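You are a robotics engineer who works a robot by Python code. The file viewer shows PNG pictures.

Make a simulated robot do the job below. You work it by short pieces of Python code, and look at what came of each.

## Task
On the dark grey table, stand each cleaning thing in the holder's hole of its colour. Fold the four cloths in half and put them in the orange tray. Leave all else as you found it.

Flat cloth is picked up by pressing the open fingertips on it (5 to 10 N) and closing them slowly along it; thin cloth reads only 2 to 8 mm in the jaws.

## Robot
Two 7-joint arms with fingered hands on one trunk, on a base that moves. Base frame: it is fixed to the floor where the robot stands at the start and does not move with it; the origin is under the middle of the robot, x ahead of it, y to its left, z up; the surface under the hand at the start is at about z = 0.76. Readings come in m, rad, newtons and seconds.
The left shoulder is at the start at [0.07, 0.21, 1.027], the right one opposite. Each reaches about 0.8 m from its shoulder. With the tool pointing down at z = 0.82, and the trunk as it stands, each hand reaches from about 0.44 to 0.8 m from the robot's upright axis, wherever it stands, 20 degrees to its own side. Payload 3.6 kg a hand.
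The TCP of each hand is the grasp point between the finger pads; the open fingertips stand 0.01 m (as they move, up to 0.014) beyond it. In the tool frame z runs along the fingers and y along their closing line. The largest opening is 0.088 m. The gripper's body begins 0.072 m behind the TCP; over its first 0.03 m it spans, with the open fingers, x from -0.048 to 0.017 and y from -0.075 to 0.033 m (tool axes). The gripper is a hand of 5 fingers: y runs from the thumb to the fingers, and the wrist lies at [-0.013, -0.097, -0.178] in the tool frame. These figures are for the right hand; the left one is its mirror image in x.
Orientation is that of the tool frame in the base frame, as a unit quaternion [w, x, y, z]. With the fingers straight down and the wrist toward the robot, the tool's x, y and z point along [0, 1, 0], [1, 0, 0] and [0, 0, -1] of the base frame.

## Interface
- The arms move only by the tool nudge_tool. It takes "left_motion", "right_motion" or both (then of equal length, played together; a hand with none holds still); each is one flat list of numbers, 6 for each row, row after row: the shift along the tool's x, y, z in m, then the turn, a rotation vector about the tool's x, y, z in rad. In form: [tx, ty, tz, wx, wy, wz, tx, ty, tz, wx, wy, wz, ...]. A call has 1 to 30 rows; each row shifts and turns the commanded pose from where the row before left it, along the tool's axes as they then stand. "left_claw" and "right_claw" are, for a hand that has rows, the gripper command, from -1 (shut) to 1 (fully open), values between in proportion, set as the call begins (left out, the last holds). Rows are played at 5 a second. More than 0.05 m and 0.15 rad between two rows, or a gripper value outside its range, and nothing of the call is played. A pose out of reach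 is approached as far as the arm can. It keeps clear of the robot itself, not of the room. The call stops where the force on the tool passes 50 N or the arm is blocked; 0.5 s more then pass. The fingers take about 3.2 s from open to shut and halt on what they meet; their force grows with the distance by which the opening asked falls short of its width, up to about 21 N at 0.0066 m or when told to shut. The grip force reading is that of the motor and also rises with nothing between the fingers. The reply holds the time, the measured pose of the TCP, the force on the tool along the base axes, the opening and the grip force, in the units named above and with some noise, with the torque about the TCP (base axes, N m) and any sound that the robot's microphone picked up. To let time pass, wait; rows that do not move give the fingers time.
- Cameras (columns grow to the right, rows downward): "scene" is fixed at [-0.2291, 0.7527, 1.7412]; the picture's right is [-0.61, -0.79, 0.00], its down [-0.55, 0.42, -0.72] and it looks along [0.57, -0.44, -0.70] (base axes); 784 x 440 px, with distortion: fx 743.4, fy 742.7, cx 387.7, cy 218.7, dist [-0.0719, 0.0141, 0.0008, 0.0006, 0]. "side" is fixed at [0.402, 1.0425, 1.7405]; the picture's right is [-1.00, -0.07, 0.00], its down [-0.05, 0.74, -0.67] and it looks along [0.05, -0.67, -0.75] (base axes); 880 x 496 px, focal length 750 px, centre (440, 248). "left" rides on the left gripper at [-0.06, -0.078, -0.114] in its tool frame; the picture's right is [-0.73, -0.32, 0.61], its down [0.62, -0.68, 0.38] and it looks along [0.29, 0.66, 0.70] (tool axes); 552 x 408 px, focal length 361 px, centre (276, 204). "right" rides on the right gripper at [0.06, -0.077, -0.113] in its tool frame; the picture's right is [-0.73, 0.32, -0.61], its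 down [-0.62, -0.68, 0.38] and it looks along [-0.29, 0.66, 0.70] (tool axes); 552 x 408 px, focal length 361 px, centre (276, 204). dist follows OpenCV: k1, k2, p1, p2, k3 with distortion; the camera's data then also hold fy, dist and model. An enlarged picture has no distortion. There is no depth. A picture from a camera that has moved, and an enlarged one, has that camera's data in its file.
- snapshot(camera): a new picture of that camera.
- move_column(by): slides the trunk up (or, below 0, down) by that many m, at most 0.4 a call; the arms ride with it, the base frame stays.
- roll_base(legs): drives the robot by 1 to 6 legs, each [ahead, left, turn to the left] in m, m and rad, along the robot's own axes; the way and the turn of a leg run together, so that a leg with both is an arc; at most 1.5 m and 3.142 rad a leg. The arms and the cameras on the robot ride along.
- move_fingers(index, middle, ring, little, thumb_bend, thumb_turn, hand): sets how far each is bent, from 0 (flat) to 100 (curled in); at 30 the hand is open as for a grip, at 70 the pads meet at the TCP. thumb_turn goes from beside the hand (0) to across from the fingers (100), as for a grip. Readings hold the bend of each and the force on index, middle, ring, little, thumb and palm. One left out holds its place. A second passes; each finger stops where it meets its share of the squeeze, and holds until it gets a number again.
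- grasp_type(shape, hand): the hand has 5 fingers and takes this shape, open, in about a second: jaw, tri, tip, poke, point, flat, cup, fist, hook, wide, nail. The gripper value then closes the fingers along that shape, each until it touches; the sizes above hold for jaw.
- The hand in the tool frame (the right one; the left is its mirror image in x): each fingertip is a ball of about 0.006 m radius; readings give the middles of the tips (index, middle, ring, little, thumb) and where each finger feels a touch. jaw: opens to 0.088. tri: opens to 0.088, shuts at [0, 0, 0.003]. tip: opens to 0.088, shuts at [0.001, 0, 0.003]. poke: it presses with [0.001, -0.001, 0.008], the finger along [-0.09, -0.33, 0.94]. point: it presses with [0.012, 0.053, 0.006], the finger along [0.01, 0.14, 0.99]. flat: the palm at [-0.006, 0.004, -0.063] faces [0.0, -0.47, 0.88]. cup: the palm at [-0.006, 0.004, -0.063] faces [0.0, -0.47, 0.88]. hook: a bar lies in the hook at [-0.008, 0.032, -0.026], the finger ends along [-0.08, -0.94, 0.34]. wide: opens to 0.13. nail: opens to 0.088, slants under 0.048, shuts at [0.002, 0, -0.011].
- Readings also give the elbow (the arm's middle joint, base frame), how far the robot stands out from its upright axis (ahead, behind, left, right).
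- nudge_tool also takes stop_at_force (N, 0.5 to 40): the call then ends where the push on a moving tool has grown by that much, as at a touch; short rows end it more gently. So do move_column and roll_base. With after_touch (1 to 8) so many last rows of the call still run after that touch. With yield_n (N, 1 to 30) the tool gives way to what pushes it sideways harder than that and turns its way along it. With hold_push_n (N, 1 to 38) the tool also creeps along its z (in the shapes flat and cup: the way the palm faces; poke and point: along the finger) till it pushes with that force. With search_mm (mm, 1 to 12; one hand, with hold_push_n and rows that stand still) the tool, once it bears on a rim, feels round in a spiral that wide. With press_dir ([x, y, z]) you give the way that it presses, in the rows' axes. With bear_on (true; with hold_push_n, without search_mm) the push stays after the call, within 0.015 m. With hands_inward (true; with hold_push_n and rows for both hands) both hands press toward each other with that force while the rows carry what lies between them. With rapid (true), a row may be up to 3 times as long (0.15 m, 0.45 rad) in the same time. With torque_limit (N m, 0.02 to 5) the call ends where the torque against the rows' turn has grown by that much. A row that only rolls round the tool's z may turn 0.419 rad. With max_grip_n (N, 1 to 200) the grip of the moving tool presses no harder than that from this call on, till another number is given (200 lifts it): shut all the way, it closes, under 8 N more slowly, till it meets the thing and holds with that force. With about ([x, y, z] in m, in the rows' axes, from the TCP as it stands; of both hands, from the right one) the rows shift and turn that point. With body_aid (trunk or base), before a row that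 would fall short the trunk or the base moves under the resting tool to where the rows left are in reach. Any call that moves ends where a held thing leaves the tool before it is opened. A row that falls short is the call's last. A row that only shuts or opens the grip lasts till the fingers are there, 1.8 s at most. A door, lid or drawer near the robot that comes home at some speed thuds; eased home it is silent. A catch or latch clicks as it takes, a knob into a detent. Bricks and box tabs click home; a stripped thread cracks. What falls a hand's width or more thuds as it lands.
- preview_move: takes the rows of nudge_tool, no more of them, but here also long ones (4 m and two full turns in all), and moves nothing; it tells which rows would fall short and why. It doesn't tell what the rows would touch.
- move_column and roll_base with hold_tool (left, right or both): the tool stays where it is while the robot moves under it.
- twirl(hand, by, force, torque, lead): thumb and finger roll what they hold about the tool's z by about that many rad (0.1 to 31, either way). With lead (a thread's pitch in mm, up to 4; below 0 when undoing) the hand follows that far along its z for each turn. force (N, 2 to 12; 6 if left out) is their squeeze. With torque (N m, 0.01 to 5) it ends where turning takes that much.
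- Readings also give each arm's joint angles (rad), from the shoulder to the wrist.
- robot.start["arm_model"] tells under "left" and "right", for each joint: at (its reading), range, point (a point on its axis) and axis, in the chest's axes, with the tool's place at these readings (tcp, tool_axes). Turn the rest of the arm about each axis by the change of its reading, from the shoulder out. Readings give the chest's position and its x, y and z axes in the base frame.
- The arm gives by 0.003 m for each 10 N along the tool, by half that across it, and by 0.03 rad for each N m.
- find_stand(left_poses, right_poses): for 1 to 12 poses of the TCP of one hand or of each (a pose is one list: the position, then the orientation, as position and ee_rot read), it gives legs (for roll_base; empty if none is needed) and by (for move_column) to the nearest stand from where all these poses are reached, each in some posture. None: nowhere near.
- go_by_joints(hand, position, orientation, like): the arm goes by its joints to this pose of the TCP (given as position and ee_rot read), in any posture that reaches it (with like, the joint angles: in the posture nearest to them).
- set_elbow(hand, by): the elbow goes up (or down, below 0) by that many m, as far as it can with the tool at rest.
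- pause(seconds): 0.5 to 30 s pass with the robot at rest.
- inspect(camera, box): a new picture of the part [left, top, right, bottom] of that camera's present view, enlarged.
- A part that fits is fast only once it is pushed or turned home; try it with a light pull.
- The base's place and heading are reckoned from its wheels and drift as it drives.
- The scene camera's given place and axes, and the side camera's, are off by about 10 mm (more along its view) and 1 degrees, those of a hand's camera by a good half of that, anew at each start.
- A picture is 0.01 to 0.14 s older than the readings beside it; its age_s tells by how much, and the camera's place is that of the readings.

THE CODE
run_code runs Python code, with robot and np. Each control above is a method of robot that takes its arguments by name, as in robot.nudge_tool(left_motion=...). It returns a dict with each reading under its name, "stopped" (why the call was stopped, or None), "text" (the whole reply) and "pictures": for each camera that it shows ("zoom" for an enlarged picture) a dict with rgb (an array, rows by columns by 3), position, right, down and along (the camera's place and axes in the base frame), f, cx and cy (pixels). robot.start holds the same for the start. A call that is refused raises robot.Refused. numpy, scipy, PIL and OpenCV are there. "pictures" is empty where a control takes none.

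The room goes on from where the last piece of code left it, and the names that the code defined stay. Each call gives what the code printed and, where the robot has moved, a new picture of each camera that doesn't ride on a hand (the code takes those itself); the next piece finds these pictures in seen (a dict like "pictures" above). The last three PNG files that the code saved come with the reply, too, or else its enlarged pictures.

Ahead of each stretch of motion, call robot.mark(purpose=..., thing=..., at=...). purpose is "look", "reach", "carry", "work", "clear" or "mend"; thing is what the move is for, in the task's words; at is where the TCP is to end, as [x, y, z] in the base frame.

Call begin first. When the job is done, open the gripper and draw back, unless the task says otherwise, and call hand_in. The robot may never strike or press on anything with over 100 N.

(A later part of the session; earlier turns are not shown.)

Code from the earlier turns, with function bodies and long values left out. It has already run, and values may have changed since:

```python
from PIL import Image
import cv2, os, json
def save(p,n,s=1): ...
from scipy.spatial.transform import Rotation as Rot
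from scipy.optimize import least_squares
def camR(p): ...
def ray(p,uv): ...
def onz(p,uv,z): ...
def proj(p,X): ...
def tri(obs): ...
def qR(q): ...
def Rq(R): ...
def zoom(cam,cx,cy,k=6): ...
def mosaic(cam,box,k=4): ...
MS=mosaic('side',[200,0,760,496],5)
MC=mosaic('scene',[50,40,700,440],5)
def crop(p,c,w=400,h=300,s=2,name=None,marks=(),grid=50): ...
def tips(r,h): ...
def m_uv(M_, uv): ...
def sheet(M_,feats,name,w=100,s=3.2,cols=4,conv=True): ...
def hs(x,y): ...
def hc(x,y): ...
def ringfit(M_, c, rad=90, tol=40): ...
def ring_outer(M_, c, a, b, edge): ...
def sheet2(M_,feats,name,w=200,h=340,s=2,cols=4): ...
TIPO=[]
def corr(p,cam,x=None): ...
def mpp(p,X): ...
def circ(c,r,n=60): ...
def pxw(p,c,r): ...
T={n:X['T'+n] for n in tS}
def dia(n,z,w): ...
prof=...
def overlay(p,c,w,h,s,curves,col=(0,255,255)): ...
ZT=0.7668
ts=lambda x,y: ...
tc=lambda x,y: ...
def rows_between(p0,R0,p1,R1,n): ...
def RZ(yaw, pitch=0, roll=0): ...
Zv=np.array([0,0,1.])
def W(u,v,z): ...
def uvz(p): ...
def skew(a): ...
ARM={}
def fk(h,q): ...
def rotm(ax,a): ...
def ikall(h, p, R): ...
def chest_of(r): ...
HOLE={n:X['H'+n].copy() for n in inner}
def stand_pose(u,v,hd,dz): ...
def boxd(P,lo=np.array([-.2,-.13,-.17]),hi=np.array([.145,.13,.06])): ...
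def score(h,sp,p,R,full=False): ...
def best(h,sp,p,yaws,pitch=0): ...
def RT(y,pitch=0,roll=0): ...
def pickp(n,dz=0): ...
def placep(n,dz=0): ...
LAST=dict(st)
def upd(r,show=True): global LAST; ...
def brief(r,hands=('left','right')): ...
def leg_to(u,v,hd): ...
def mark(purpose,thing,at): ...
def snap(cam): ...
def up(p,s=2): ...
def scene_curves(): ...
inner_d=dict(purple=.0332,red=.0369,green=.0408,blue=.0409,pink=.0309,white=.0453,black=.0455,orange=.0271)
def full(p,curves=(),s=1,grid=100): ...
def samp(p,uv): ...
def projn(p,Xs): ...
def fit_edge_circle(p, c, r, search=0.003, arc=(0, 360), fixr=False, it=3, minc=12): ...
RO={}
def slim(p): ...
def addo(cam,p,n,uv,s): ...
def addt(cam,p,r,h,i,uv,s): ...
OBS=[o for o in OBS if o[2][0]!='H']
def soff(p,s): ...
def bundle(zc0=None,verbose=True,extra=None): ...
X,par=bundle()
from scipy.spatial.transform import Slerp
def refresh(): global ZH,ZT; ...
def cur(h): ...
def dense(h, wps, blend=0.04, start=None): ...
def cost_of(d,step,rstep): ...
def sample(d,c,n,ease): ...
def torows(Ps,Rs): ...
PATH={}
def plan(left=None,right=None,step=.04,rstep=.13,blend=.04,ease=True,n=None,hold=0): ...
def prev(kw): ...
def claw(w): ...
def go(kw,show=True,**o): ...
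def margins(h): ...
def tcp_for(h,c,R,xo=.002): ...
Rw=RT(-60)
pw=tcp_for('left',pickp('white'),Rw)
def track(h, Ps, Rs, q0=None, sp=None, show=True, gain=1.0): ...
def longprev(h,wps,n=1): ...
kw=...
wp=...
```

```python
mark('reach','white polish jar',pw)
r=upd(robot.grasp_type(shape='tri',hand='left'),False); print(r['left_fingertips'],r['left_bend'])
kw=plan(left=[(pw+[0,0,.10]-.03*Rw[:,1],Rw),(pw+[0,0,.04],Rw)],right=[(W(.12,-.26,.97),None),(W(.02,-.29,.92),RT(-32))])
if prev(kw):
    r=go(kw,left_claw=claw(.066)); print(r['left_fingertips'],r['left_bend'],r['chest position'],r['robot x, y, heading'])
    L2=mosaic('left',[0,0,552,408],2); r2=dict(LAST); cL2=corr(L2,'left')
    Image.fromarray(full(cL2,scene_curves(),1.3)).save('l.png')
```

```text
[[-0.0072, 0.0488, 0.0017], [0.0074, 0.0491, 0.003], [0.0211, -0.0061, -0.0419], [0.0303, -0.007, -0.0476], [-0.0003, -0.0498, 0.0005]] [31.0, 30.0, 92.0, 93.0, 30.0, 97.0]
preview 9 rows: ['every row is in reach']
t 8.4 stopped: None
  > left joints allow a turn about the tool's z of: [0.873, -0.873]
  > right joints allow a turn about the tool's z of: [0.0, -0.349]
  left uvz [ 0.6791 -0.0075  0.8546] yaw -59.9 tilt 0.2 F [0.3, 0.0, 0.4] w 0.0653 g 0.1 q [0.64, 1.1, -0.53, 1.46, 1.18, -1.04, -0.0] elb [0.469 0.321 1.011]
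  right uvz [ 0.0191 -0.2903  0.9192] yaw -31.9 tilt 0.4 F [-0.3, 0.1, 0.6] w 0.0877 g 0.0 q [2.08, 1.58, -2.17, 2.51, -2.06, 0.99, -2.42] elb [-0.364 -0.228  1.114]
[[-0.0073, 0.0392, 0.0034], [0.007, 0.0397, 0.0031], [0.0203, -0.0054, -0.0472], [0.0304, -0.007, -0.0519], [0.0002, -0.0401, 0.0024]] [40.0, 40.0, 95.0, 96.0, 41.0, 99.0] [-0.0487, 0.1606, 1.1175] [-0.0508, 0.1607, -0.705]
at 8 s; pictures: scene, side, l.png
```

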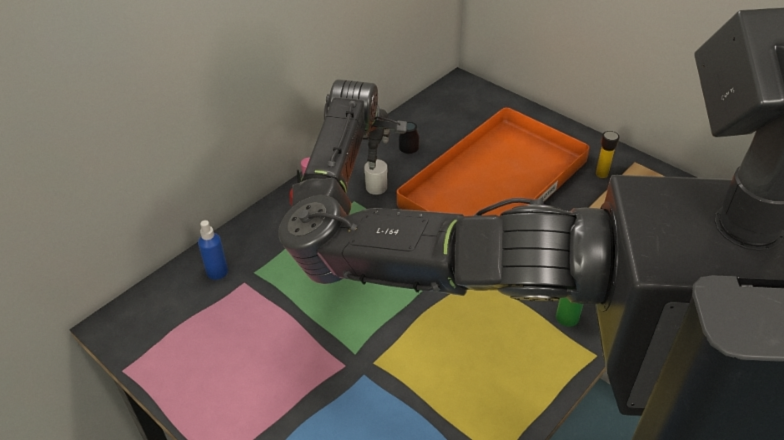

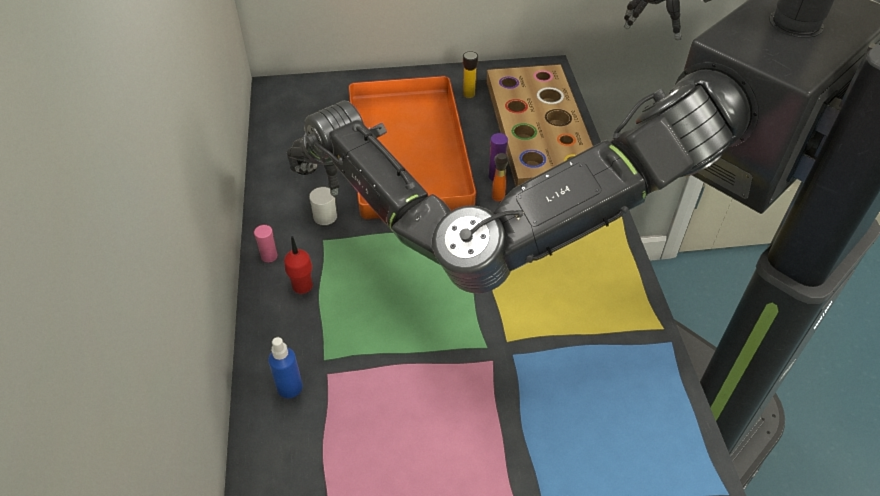

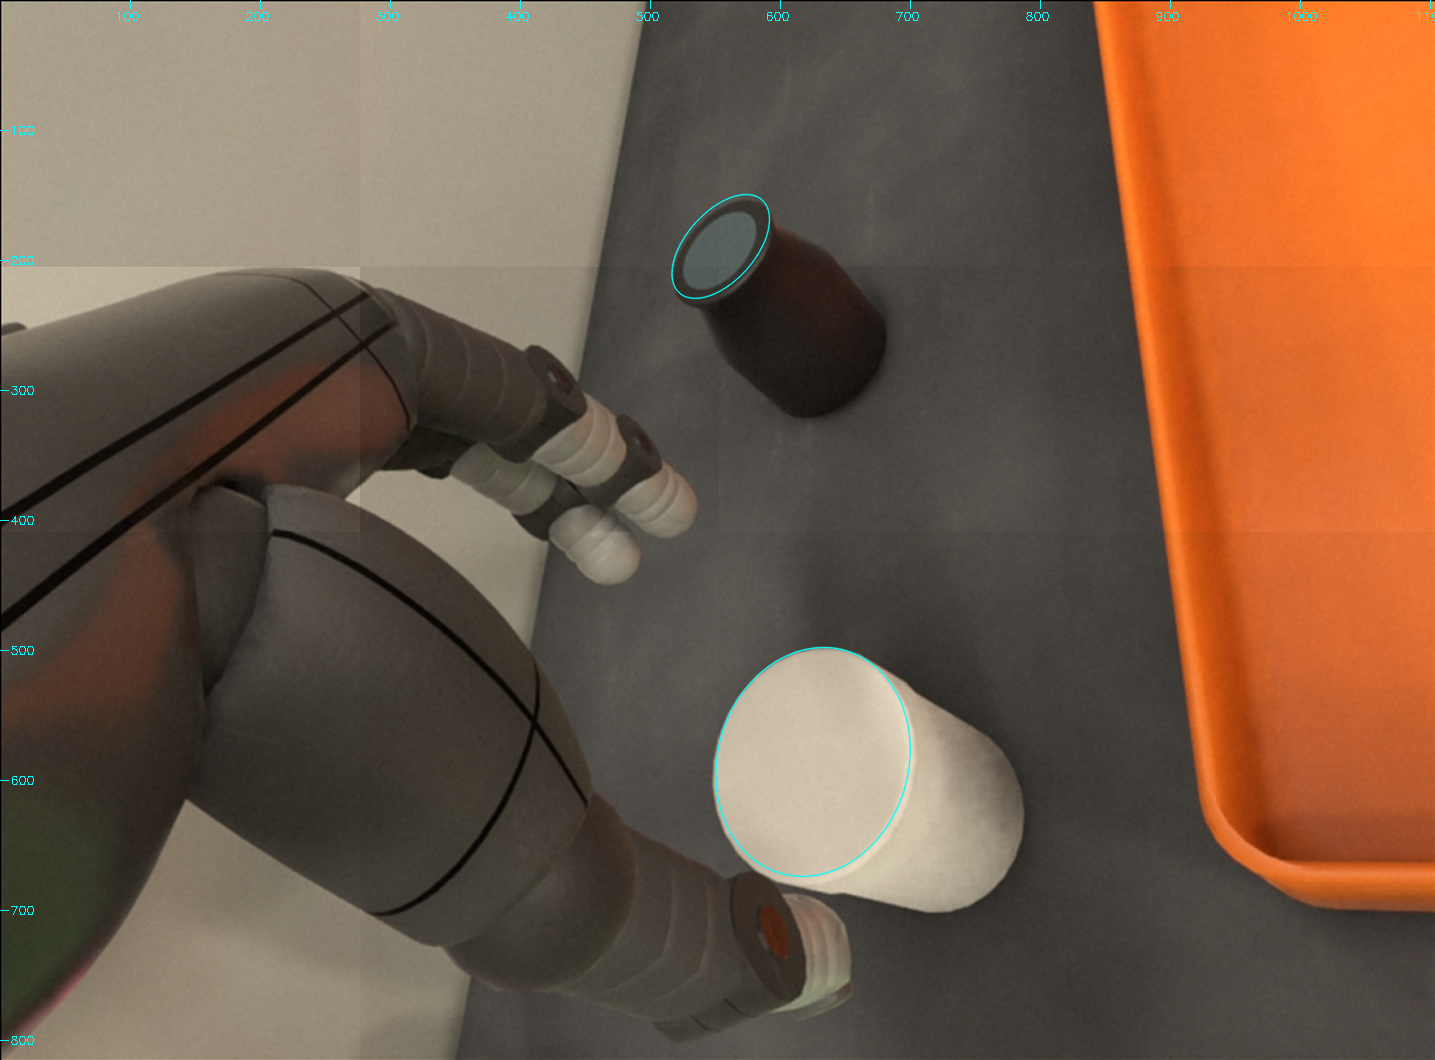

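```python
o=fit_edge_circle(cL2,T['black'],.012,.002,minc=6);print(uvz(o[0]-T['black']),o[1:]); addo('left',L2,'Tblack',proj(cL2,o[0]),.7)
o=fit_edge_circle(cL2,T['white'],.0214,.002,minc=6,fixr=True,arc=(-100,100));print(uvz(o[0]-T['white']),o[1:]); addo('left',L2,'Twhite',proj(cL2,o[0]),2)
X,par=bundle(verbose=False); refresh(); print(uvz(T['white']),uvz(T['black']),ZT,ZH)
pw=np.array([T['white'][0],T['white'][1],.812])
mark('reach','white polish jar',pw)
go(plan(left=[(pw,Rw)],step=.02))
r=go(dict(left_motion=[0.]*6),left_claw=-1,max_grip_n=12); print(r['left_fingertips'],r['left_finger forces'])
L3=snap('left'); Image.fromarray(full(corr(up(L3),'left'),scene_curves(),1.)).save('l.png')
```

```text
[-0.0001  0.0015  0.    ] (np.float64(0.012004861453321173), 90, 90)
[-0.0001  0.0008  0.    ] (0.0214, 50, 50)
cost 17.6 zc,zh,dz,dy [ 0.7677  0.7981 -0.005   0.    ] [0.0028 0.0029 0.0027 0.0004] {0: array([-0.0002,  0.0011,  0.0028]), 1: array([0., 0., 0.])}
[ 0.6822 -0.0057  0.8199] [ 0.7163 -0.1412  0.8217] 0.7665354597067655 0.7980519447269356
t 9.5 stopped: None
  > left joints allow a turn about the tool's z of: [0.873, -1.047]
  left uvz [ 0.6819 -0.0049  0.8125] yaw -60.4 tilt 0.1 F [0.4, -0.3, 0.9] w 0.0653 g 0.1 q [0.59, 1.06, -0.55, 1.4, 1.18, -0.95, -0.06] elb [0.464 0.318 0.996]
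t 11.6 stopped: None
  > left joints allow a turn about the tool's z of: [0.873, -1.047]
  left uvz [ 0.6822 -0.0051  0.8127] yaw -60.4 tilt 0.2 F [0.2, 0.0, 1.7] w 0.0363 g 11.7 q [0.59, 1.06, -0.55, 1.4, 1.18, -0.95, -0.07] elb [0.464 0.318 0.996]
[[-0.0068, 0.0236, 0.0032], [0.0073, 0.0249, 0.0026], [0.0202, -0.0074, -0.0514], [0.0288, -0.0077, -0.056], [0.0003, -0.0248, 0.0019]] [6.0, 5.6, 0.1, 0.0, 11.5, 0.0]
at 12 s; pictures: scene, side, l.png
```

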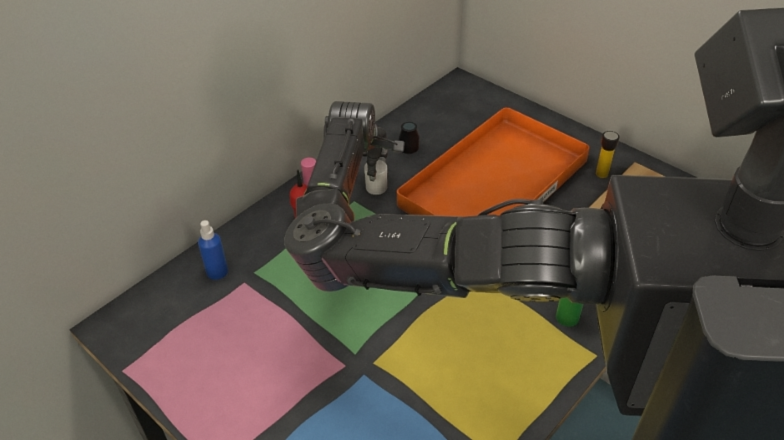

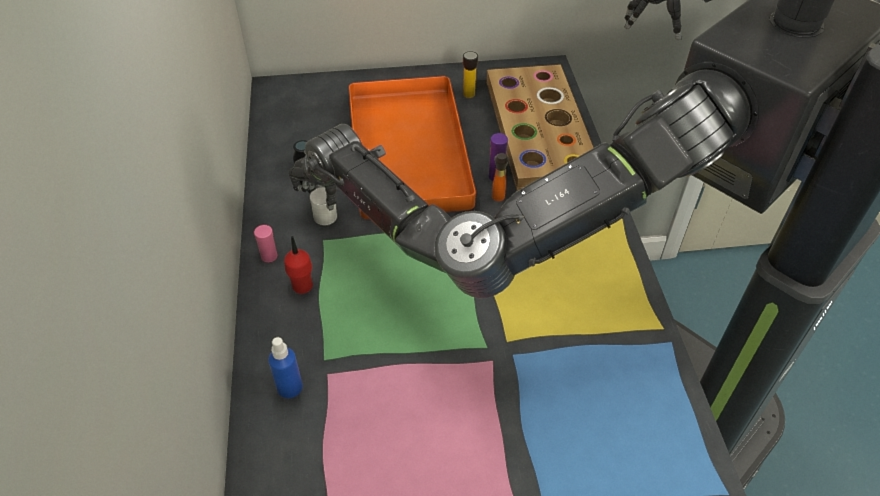

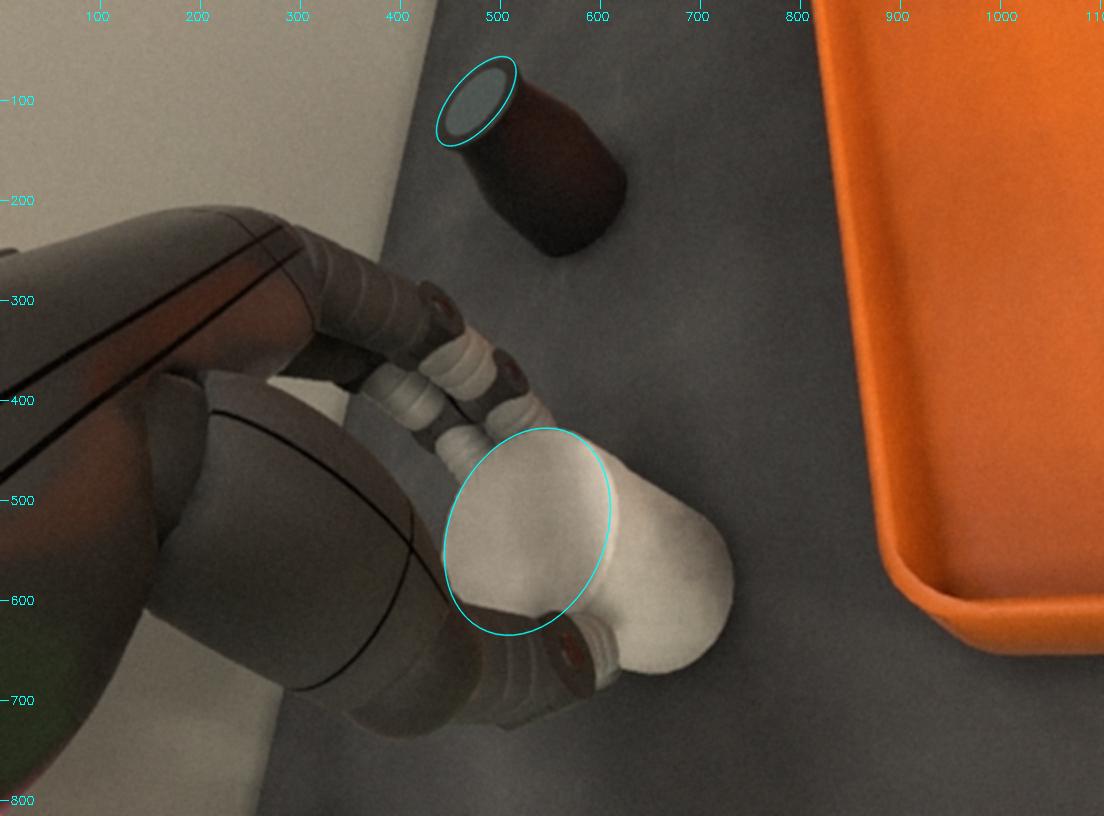

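```python
GRIP={}
def gripped(n,h):
    p,R=cur(h); GRIP[n]=dict(foot=R.T@(np.array([T[n][0],T[n][1],ZT])-p),up=R.T@Zv,R=R); print('foot in tool',GRIP[n]['foot'])
def over(n,R,gap): return np.array([HOLE[n][0],HOLE[n][1],ZH+gap])-R@GRIP[n]['foot']
gripped('white','left')
R2=RT(-100); p2=over('white',R2,.012); p0,_=cur('left')
mark('carry','white polish jar',over('white',R2,-.026))
kw=plan(left=[(p0+[0,0,.10],Rw),(p2+[0,0,.065],R2),(p2,R2)],blend=.06); track('left',*PATH['left'])
if prev(kw):
    r=go(kw); L4=mosaic('left',[138,140,450,408],4); cL4=corr(L4,'left')
    def inhand(n,h,off=(0,0,0)):
        p,R=cur(h); f=p+R@(GRIP[n]['foot']+off); return [circ(f+[0,0,z],r_) for z,r_ in prof[n]]
    prof['white']=[(0,.0207),(.042,.0207),(.0534,.0214)]
    Image.fromarray(full(cL4,[circ(HOLE[n],RO[n]) for n in HOLE]+inhand('white','left'),1.)).save('l.png')
```

```text
foot in tool [-0.0005  0.0006  0.0462]
left q [ 1.43  0.31 -1.67  1.75  0.97 -0.95  0.77] err 0.0000 margin 0.31 elbow min [0.43 0.05 1.  ] max [0.49 0.32 1.11]
preview 18 rows: ['every row is in reach']
t 16.4 stopped: None
  > left joints allow a turn about the tool's z of: [1.571, -1.745]
  left uvz [ 0.2156 -0.2697  0.8583] yaw -99.6 tilt 0.4 F [0.3, 0.1, -0.2] w 0.036 g 12.1 q [1.22, 0.31, -1.42, 1.75, 0.89, -1.12, 0.63] elb [0.419 0.061 1.019]
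at 16 s; pictures: scene, side, l.png
```

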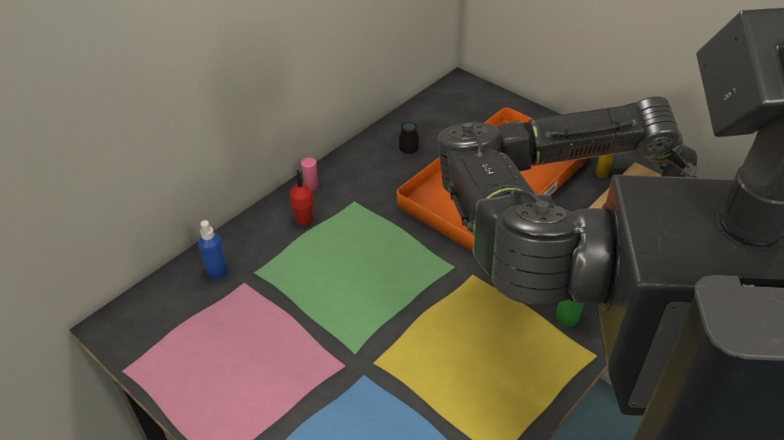

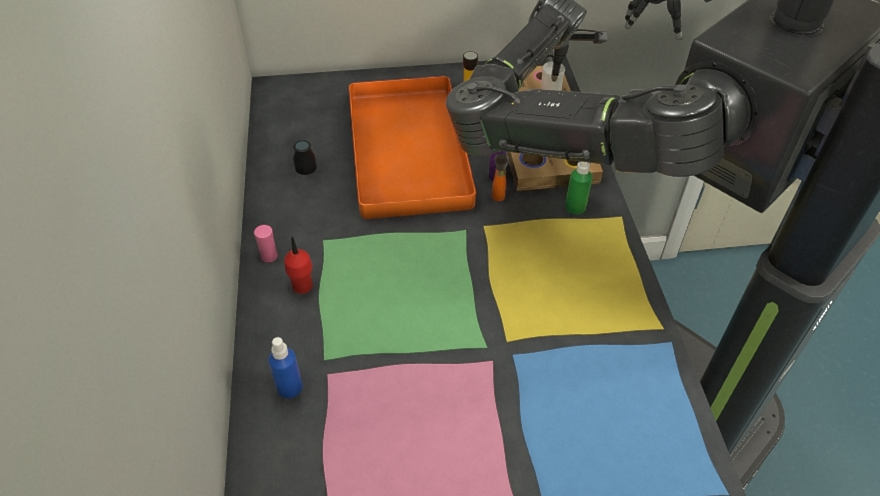

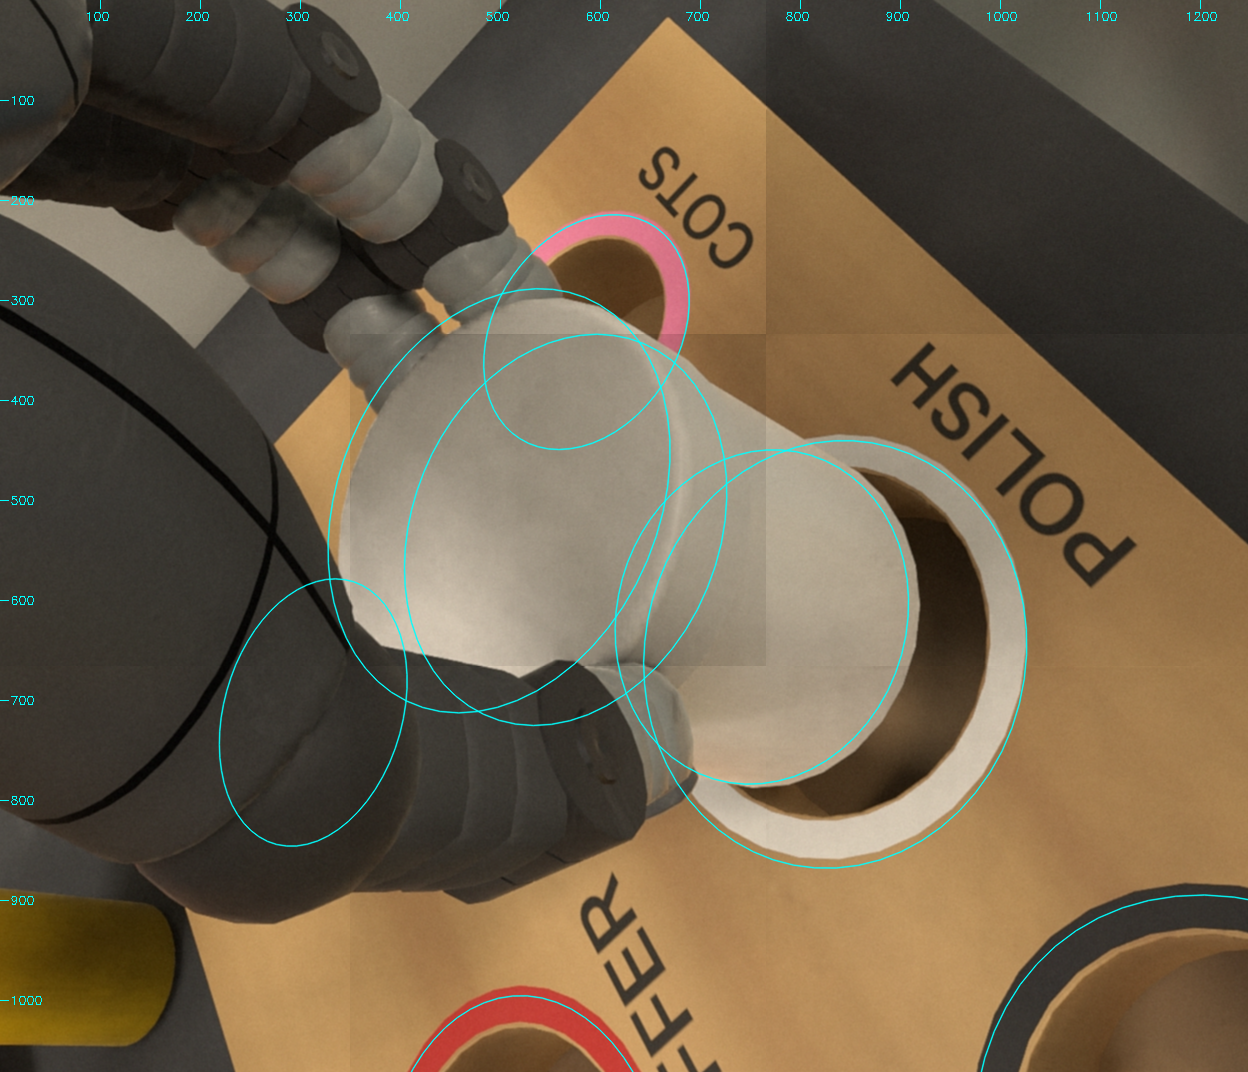

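```python
def sil_points(pic,foot,upv,pr,nA=72):
    # silhouette points of a body of revolution, as (height, radius, angle)
    zs=np.unique(np.r_[np.linspace(0,pr[-1][0],40),[z for z,_ in pr]]); rs=np.interp(zs,[z for z,_ in pr],[r_ for _,r_ in pr])
    A=np.linspace(0,2*np.pi,nA*2,endpoint=False); loc=np.stack([rs[:,None]*np.cos(A),rs[:,None]*np.sin(A),zs[:,None]+0*A],-1)
    Rm=Rot.align_vectors([upv],[Zv])[0].as_matrix(); uv=projn(pic,foot+loc@Rm.T)
    lo=uv.reshape(-1,2).min(0)-10; m=np.zeros(tuple((uv.reshape(-1,2).max(0)-lo+10).astype(int)[::-1]),np.uint8)
    for i in range(len(zs)-1): cv2.fillConvexPoly(m,cv2.convexHull(np.round(np.r_[uv[i],uv[i+1]]-lo).astype(np.int32)),1)
    c=max(cv2.findContours(m,cv2.RETR_EXTERNAL,cv2.CHAIN_APPROX_NONE)[0],key=len)[:,0]+lo
    from scipy.spatial import cKDTree
    k=max(len(c)//150,1); t=np.roll(c,-8,0)-np.roll(c,8,0); nrm=np.stack([-t[:,1],t[:,0]],1); nrm/=np.linalg.norm(nrm,axis=1)[:,None]
    if np.mean(np.sum(nrm*(c-c.mean(0)),1))<0: nrm=-nrm
    _,ix=cKDTree(uv.reshape(-1,2)).query(c[::k]); return loc.reshape(-1,3)[ix],nrm[::k]
def fit_body(pics,foot,upv,pr,piv,sig=(.001,.001,.003,.05,.05),search=.003,minc=8,valid=None):
    # unknown: shift of the point at height piv (x,y,z) and two tilts
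    v=np.zeros(5)
    def pose(v):
        u=Rot.from_rotvec([v[3],v[4],0]).apply(upv); return foot+piv*upv+v[:3]-piv*u,u
    for it in range(4):
        f_,u_=pose(v); D=[]
        for pic in pics:
            loc,nr=sil_points(pic,f_,u_,pr); Rm=Rot.align_vectors([u_],[Zv])[0].as_matrix(); uv=projn(pic,f_+loc@Rm.T); m=mpp(pic,f_); tt=np.linspace(-1,1,41)*max(search*.6**it,.0009)/m
            keep=[];tg=[]
            for i in range(len(uv)):
                s=samp(pic,uv[i]+tt[:,None]*nr[i])
                if np.isnan(s).any() or (valid and not valid(pic,uv[i],loc[i])): continue
                kk=max(2,int(1.5/(tt[1]-tt[0]))); kk=min(kk,6); g=np.linalg.norm(s[2*kk:]-s[:-2*kk],axis=1); j=g.argmax()
                if g[j]<minc or j in(0,len(g)-1): continue
                w=np.clip(g-.7*g[j],0,None)*(abs(np.arange(len(g))-j)<7); keep.append(i); tg.append(uv[i]+nr[i]*(w@tt[kk:-kk])/w.sum())
            D.append((pic,loc[keep],nr[keep],np.array(tg),m))
        def res(v):
            f_,u_=pose(v); Rm=Rot.align_vectors([u_],[Zv])[0].as_matrix()
            return np.concatenate([np.sum((projn(p,f_+l@Rm.T)-t)*n_,1)*m/.0003 for p,l,n_,t,m in D if len(l)]+[v/sig*2])
        s=least_squares(res,v,loss='cauchy',x_scale=np.array(sig)); v=s.x
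    print('body fit shift',uvz(v[:3]),'tilt deg',np.degrees(v[3:]).round(1),'inl',int((abs(s.fun[:-5])<1).sum()),'/',len(s.fun)-5)
    return pose(v)
def body_curves(f_,u_,pr):
    Rm=Rot.align_vectors([u_],[Zv])[0].as_matrix(); return [[f_+Rm@x for x in circ([0,0,z],r_)] for z,r_ in pr]
def ring_offsets(pic,names):
    out={}
    for n in names:
        o=fit_edge_circle(pic,HOLE[n],RO[n],.0025,fixr=True)
        if o: print(n,uvz(o[0]-HOLE[n]),o[2:]); out[n]=o
    return out
ro=ring_offsets(cL4,['white','pink','black','red'])
p,R=cur('left'); f_,u_=fit_body([cL4],p+R@GRIP['white']['foot'],R@GRIP['white']['up'],prof['white'],.043)
print('foot - ring',uvz(f_-ro['white'][0]))
Image.fromarray(full(cL4,[circ(ro[n][0],RO[n]) for n in ro]+body_curves(f_,u_,prof['white']),1.)).save('l.png')
G1=zoom('side',579,188,6); crop(G1,(440,248),300,400,2,'g.png',grid=20)
```

```text
white [-0.0006 -0.0008  0.    ] (58, 90)
pink [-0.0005 -0.0004  0.    ] (38, 90)
black [-0.0006 -0.0009  0.    ] (20, 90)
red [-0.0009 -0.0008  0.    ] (27, 90)
body fit shift [-0.0015  0.0033  0.0007] tilt deg [-2.7 -1.3] inl 107 / 122
foot - ring [ 0.0005 -0.0004  0.0149]
at 16 s; pictures: l.png, g.png
```

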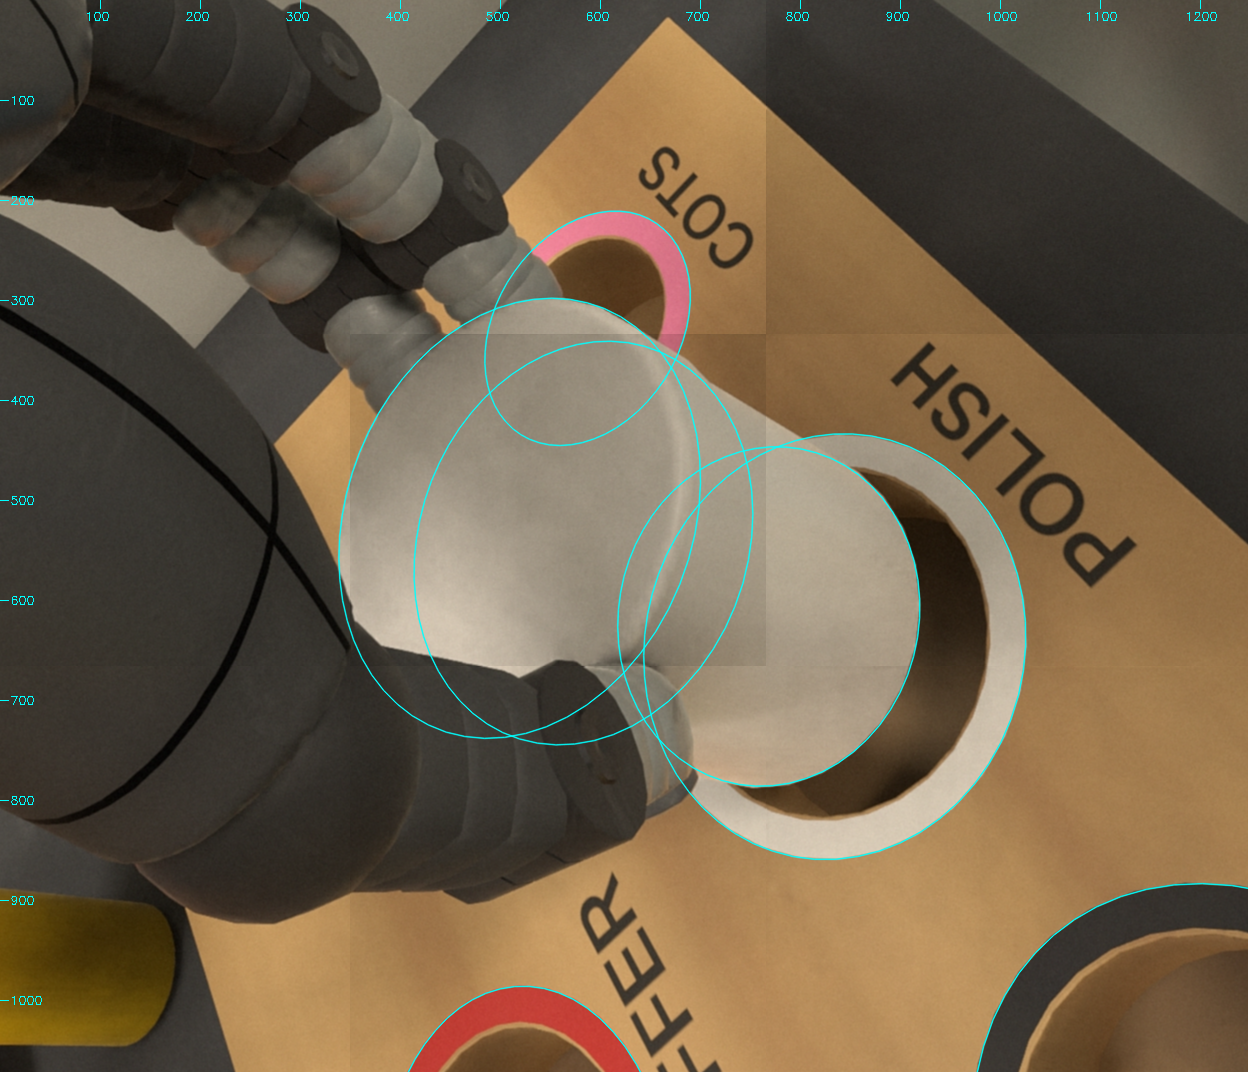

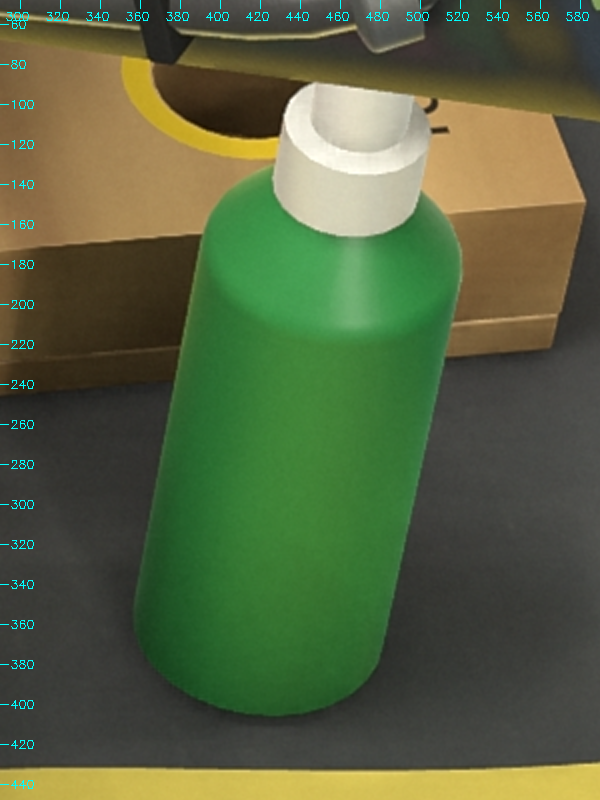

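```python
print(LAST['left_fingertips'])
def fit_body(pics,foot,upv,pr,piv,sig=(.0004,.0004,.003,.04,.04),search=.003,minc=8,valid=None):
    v=np.zeros(5)
    def pose(v):
        u=Rot.from_rotvec([v[3],v[4],0]).apply(upv); return foot+piv*upv+v[:3]-piv*u,u
    for it in range(4):
        f_,u_=pose(v); D=[]
        for pic in pics:
            loc,nr=sil_points(pic,f_,u_,pr); Rm=Rot.align_vectors([u_],[Zv])[0].as_matrix(); uv=projn(pic,f_+loc@Rm.T); m=mpp(pic,f_); tt=np.linspace(-1,1,41)*max(search*.65**it,.0011)/m
            keep=[];tg=[]
            for i in range(len(uv)):
                s=samp(pic,uv[i]+tt[:,None]*nr[i])
                if np.isnan(s).any() or (valid and not valid(pic,uv[i],loc[i])): continue
                kk=min(max(2,int(1.5/(tt[1]-tt[0]))),6); g=np.linalg.norm(s[2*kk:]-s[:-2*kk],axis=1); j=g.argmax()
                if g[j]<minc or j in(0,len(g)-1): continue
                w=np.clip(g-.7*g[j],0,None)*(abs(np.arange(len(g))-j)<7); keep.append(i); tg.append(uv[i]+nr[i]*(w@tt[kk:-kk])/w.sum())
            D.append((pic,loc[keep],nr[keep],np.array(tg),m))
        def raw(v):
            f_,u_=pose(v); Rm=Rot.align_vectors([u_],[Zv])[0].as_matrix()
            return np.concatenate([np.sum((projn(p,f_+l@Rm.T)-t)*n_,1)*m/.0004 for p,l,n_,t,m in D if len(l)])
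        def res(v):
            e=raw(v); return np.r_[np.sign(e)*np.sqrt(np.log1p(e*e))*.25,v/sig]
        s=least_squares(res,v,x_scale=np.array(sig)); v=s.x
    e=raw(v); print('body fit shift',uvz(v[:3]),'tilt deg',np.degrees(v[3:]).round(1),'inl',int((abs(e)<1).sum()),'/',len(e))
    return pose(v)
prof['white']=[(0,.0204),(.0005,.0208),(.042,.0208),(.0422,.0214),(.0526,.0214),(.0534,.0206)]
p,R=cur('left'); f_,u_=fit_body([cL4],p+R@GRIP['white']['foot'],R@GRIP['white']['up'],prof['white'],.043)
print('foot - ring',uvz(f_-ro['white'][0]))
for n in ro: addo('left',L4,'H'+n,proj(cL4,ro[n][0]),2.5)
cG1=corr(G1,'side')
o=fit_edge_circle(cG1,W(.2134,-.064,ZH),.0195,.004,arc=(20,130)); print(o, uvz(o[0]))
prof['blue']=[(0,.018),(.0005,.0187),(.078,.0187),(.089,.0105),(.1,.0105),(.1002,.007),(.119,.007),(.12,.006)]; prof['green']=prof['blue']
fg,ug=fit_body([cG1],np.array([T['green'][0],T['green'][1],ZT]),Zv,prof['green'],0,sig=(.004,.004,.0002,.001,.001),search=.004); print(uvz(fg))
fb,ub=fit_body([corr(MS,'side'),corr(MC,'scene')],np.array([T['blue'][0],T['blue'][1],ZT]),Zv,prof['blue'],0,sig=(.002,.002,.002,.001,.001)); print(uvz(fb))
im=overlay(cG1,(440,248),300,400,2,body_curves(fg,ug,prof['green'])+[circ(o[0],o[1])]); Image.fromarray(im).save('g.png')
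```

```text
[[-0.0068, 0.0236, 0.0032], [0.0073, 0.0249, 0.0026], [0.0216, -0.0039, -0.0549], [0.0312, -0.0053, -0.0591], [-0.001, -0.0243, 0.0014]]
body fit shift [-0.0002  0.     -0.0009] tilt deg [1.1 1.2] inl 102 / 122
foot - ring [ 0.0005 -0.0004  0.0132]
(array([ 0.2218, -0.0242,  0.7981]), np.float64(0.01915508205736312), 21, 28) [ 0.2128 -0.0669  0.7981]
body fit shift [-0.0011  0.0018  0.    ] tilt deg [0. 0.] inl 117 / 144
[0.228  0.0221 0.7665]
body fit shift [0.0002 0.0002 0.0005] tilt deg [0. 0.] inl 317 / 338
[0.7418 0.3414 0.7671]
at 16 s; pictures: g.png
```

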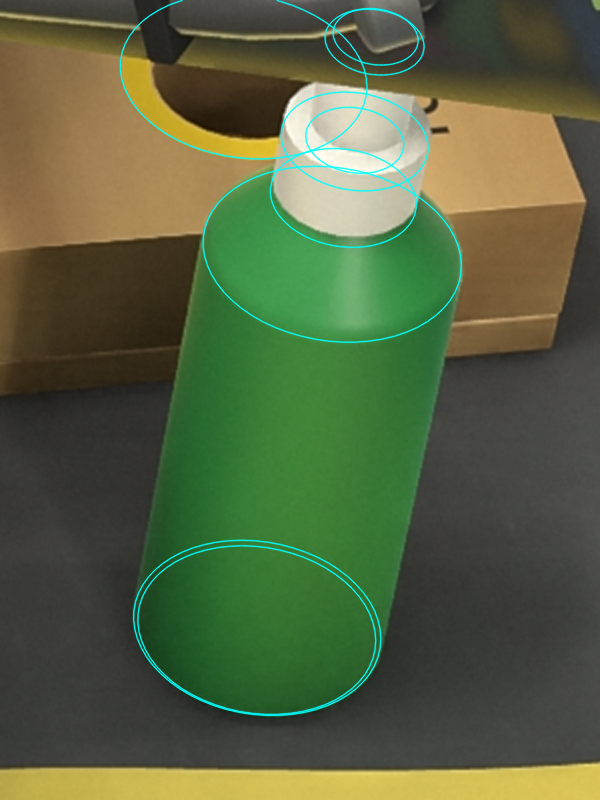

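```python
HOLE['yellow']=W(.2128,-.0669,ZH); RO['yellow']=.0192; inner_d['yellow']=.029; T['green']=fg+[0,0,.12]
def lower(h,dxy,depth,force=4,first=.012):
    p,R=cur(h); n=int(np.ceil((depth-.005)/.005)); Ps=[p,p+[dxy[0],dxy[1],-.005]]+[p+[dxy[0],dxy[1],-.005-(depth-.005)*(i+1)/n] for i in range(n)]
    r=go({h+'_motion':torows(np.array(Ps),np.array([R]*len(Ps)))},stop_at_force=force); print('sank',p[2]-r[h+'_position'][2]); return r
mark('carry','white polish jar',over('white',R2,-.026))
r=lower('left',(ro['white'][0]-f_)[:2],.043)
L5=snap('left'); Image.fromarray(full(corr(up(L5),'left'),[circ(HOLE[n],RO[n]) for n in HOLE],1.)).save('l.png'); print(r['left_fingertips'],r['left_finger forces'])
```

```text
t 18.9 stopped: stopped in row 9 (left hand): the force on the tool changed by as much as was asked; the commanded pose now lies on the row's line, as far along as the tool got
  > left joints allow a turn about the tool's z of: [1.571, -1.745]
  > stopped in row 9 (left hand): the force on the tool changed by as much as was asked; the commanded pose now lies on the row's line, as far along as the tool got
  left uvz [ 0.215  -0.2698  0.8204] yaw -99.6 tilt 0.4 F [-0.1, 0.1, 1.0] w 0.036 g 12.0 q [1.17, 0.3, -1.47, 1.71, 0.83, -1.05, 0.64] elb [0.414 0.065 1.002]
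sank 0.037899999999999934
[[-0.0068, 0.0236, 0.0032], [0.0073, 0.0249, 0.0026], [0.0216, -0.0039, -0.0549], [0.0312, -0.0053, -0.0591], [-0.001, -0.0243, 0.0014]] [6.1, 5.7, 0.0, 0.0, 11.9, 0.0]
at 19 s; pictures: scene, side, l.png
```

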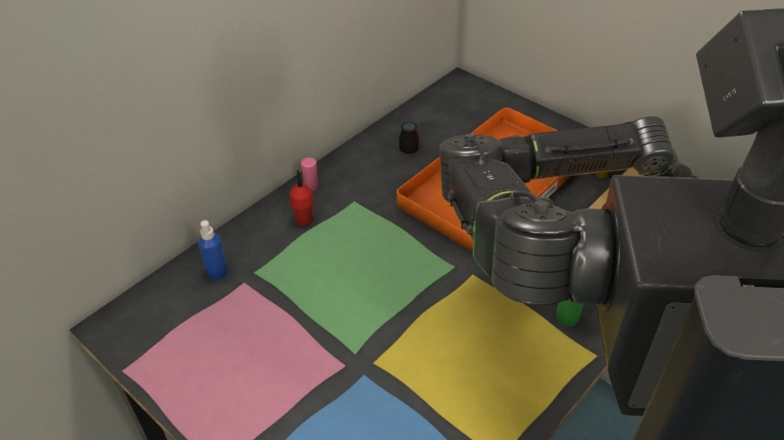

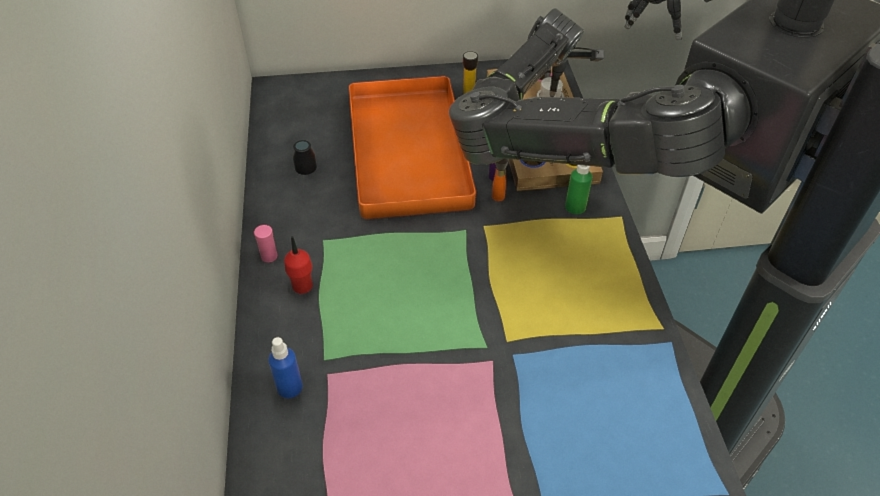

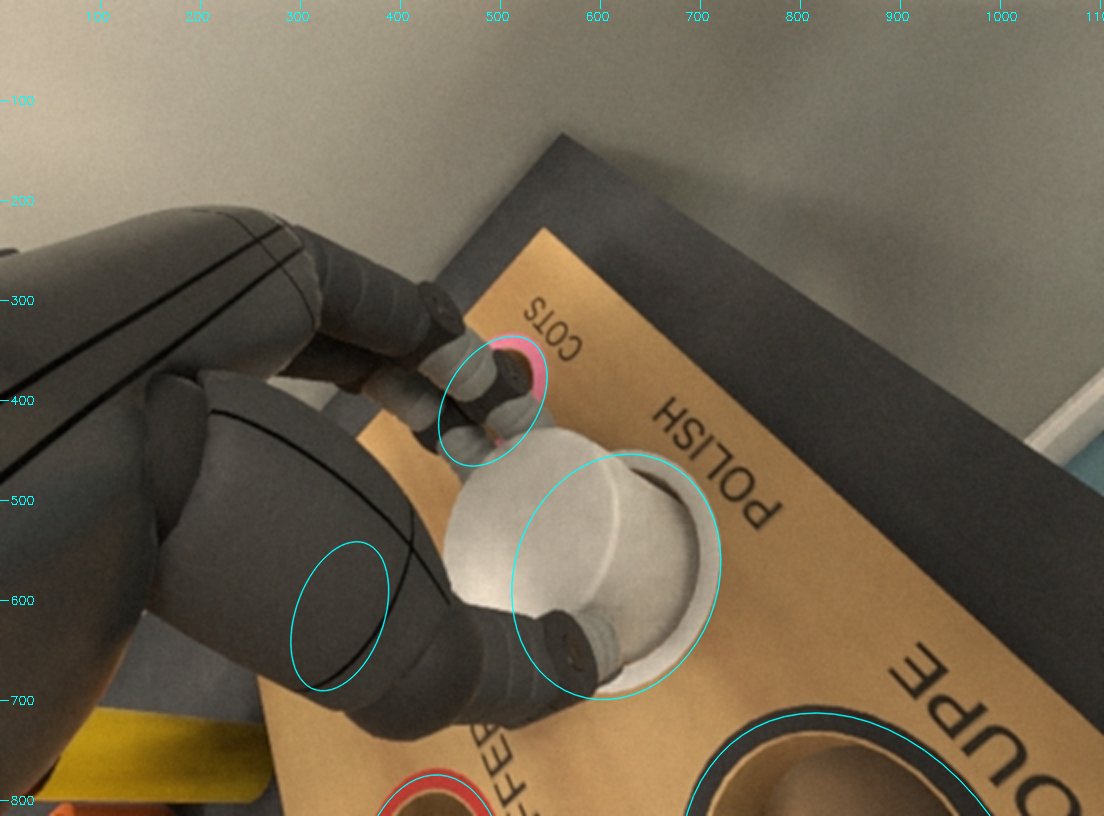

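```python
def release(h,w,thing,at):
    mark('clear',thing,at); return go({h+'_motion':[0.]*6},show=False,**{h+'_claw':claw(w)})
p0,R0=cur('left')
r=release('left',.058,'white polish jar',p0+[0,0,.09]); print(r['left_width'])
Rk=RT(-42); pk=np.array([T['black'][0],T['black'][1],ZT+.049])
mark('reach','black loupe',pk)
kw=plan(left=[(p0+[0,0,.10],R0),(pk+[0,0,.10],Rk),(pk+[0,0,.035],Rk)],blend=.06); track('left',*PATH['left'])
if prev(kw):
    r=go(kw); L6=mosaic('left',[138,140,450,408],3); cL6=corr(L6,'left')
    o=fit_edge_circle(cL6,T['black'],.012,.002,minc=6);print(uvz(o[0]-T['black']),o[1:])
    prof['black']=[(0,.0203),(.0005,.0207),(.029,.0207),(.049,.0145),(.0525,.0145),(.0526,.016),(.055,.016)]
    Image.fromarray(full(cL6,body_curves(o[0]*[1,1,0]+[0,0,ZT],Zv,prof['black']),1.)).save('l.png')
    save(zoom('side',545,130,3.5),'a.png')
```

```text
0.0584
left q [ 1.33  0.74 -1.41  0.9   1.19 -0.85  0.42] err 0.0000 margin 0.36 elbow min [0.41 0.05 1.01] max [0.49 0.2  1.11]
preview 18 rows: ['every row is in reach']
t 25.6 stopped: None
  > left joints allow a turn about the tool's z of: [0.524, -1.047]
  left uvz [ 0.7171 -0.1421  0.8521] yaw -42.2 tilt 0.3 F [0.4, -0.4, 1.0] w 0.0584 g 0.0 q [1.25, 0.74, -1.22, 0.92, 1.06, -0.92, 0.4] elb [0.483 0.173 1.05 ]
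[ 0.0006 -0.0004  0.    ] (np.float64(0.01195230152146604), 85, 90)
at 26 s; pictures: scene, side, l.png, a.png
```

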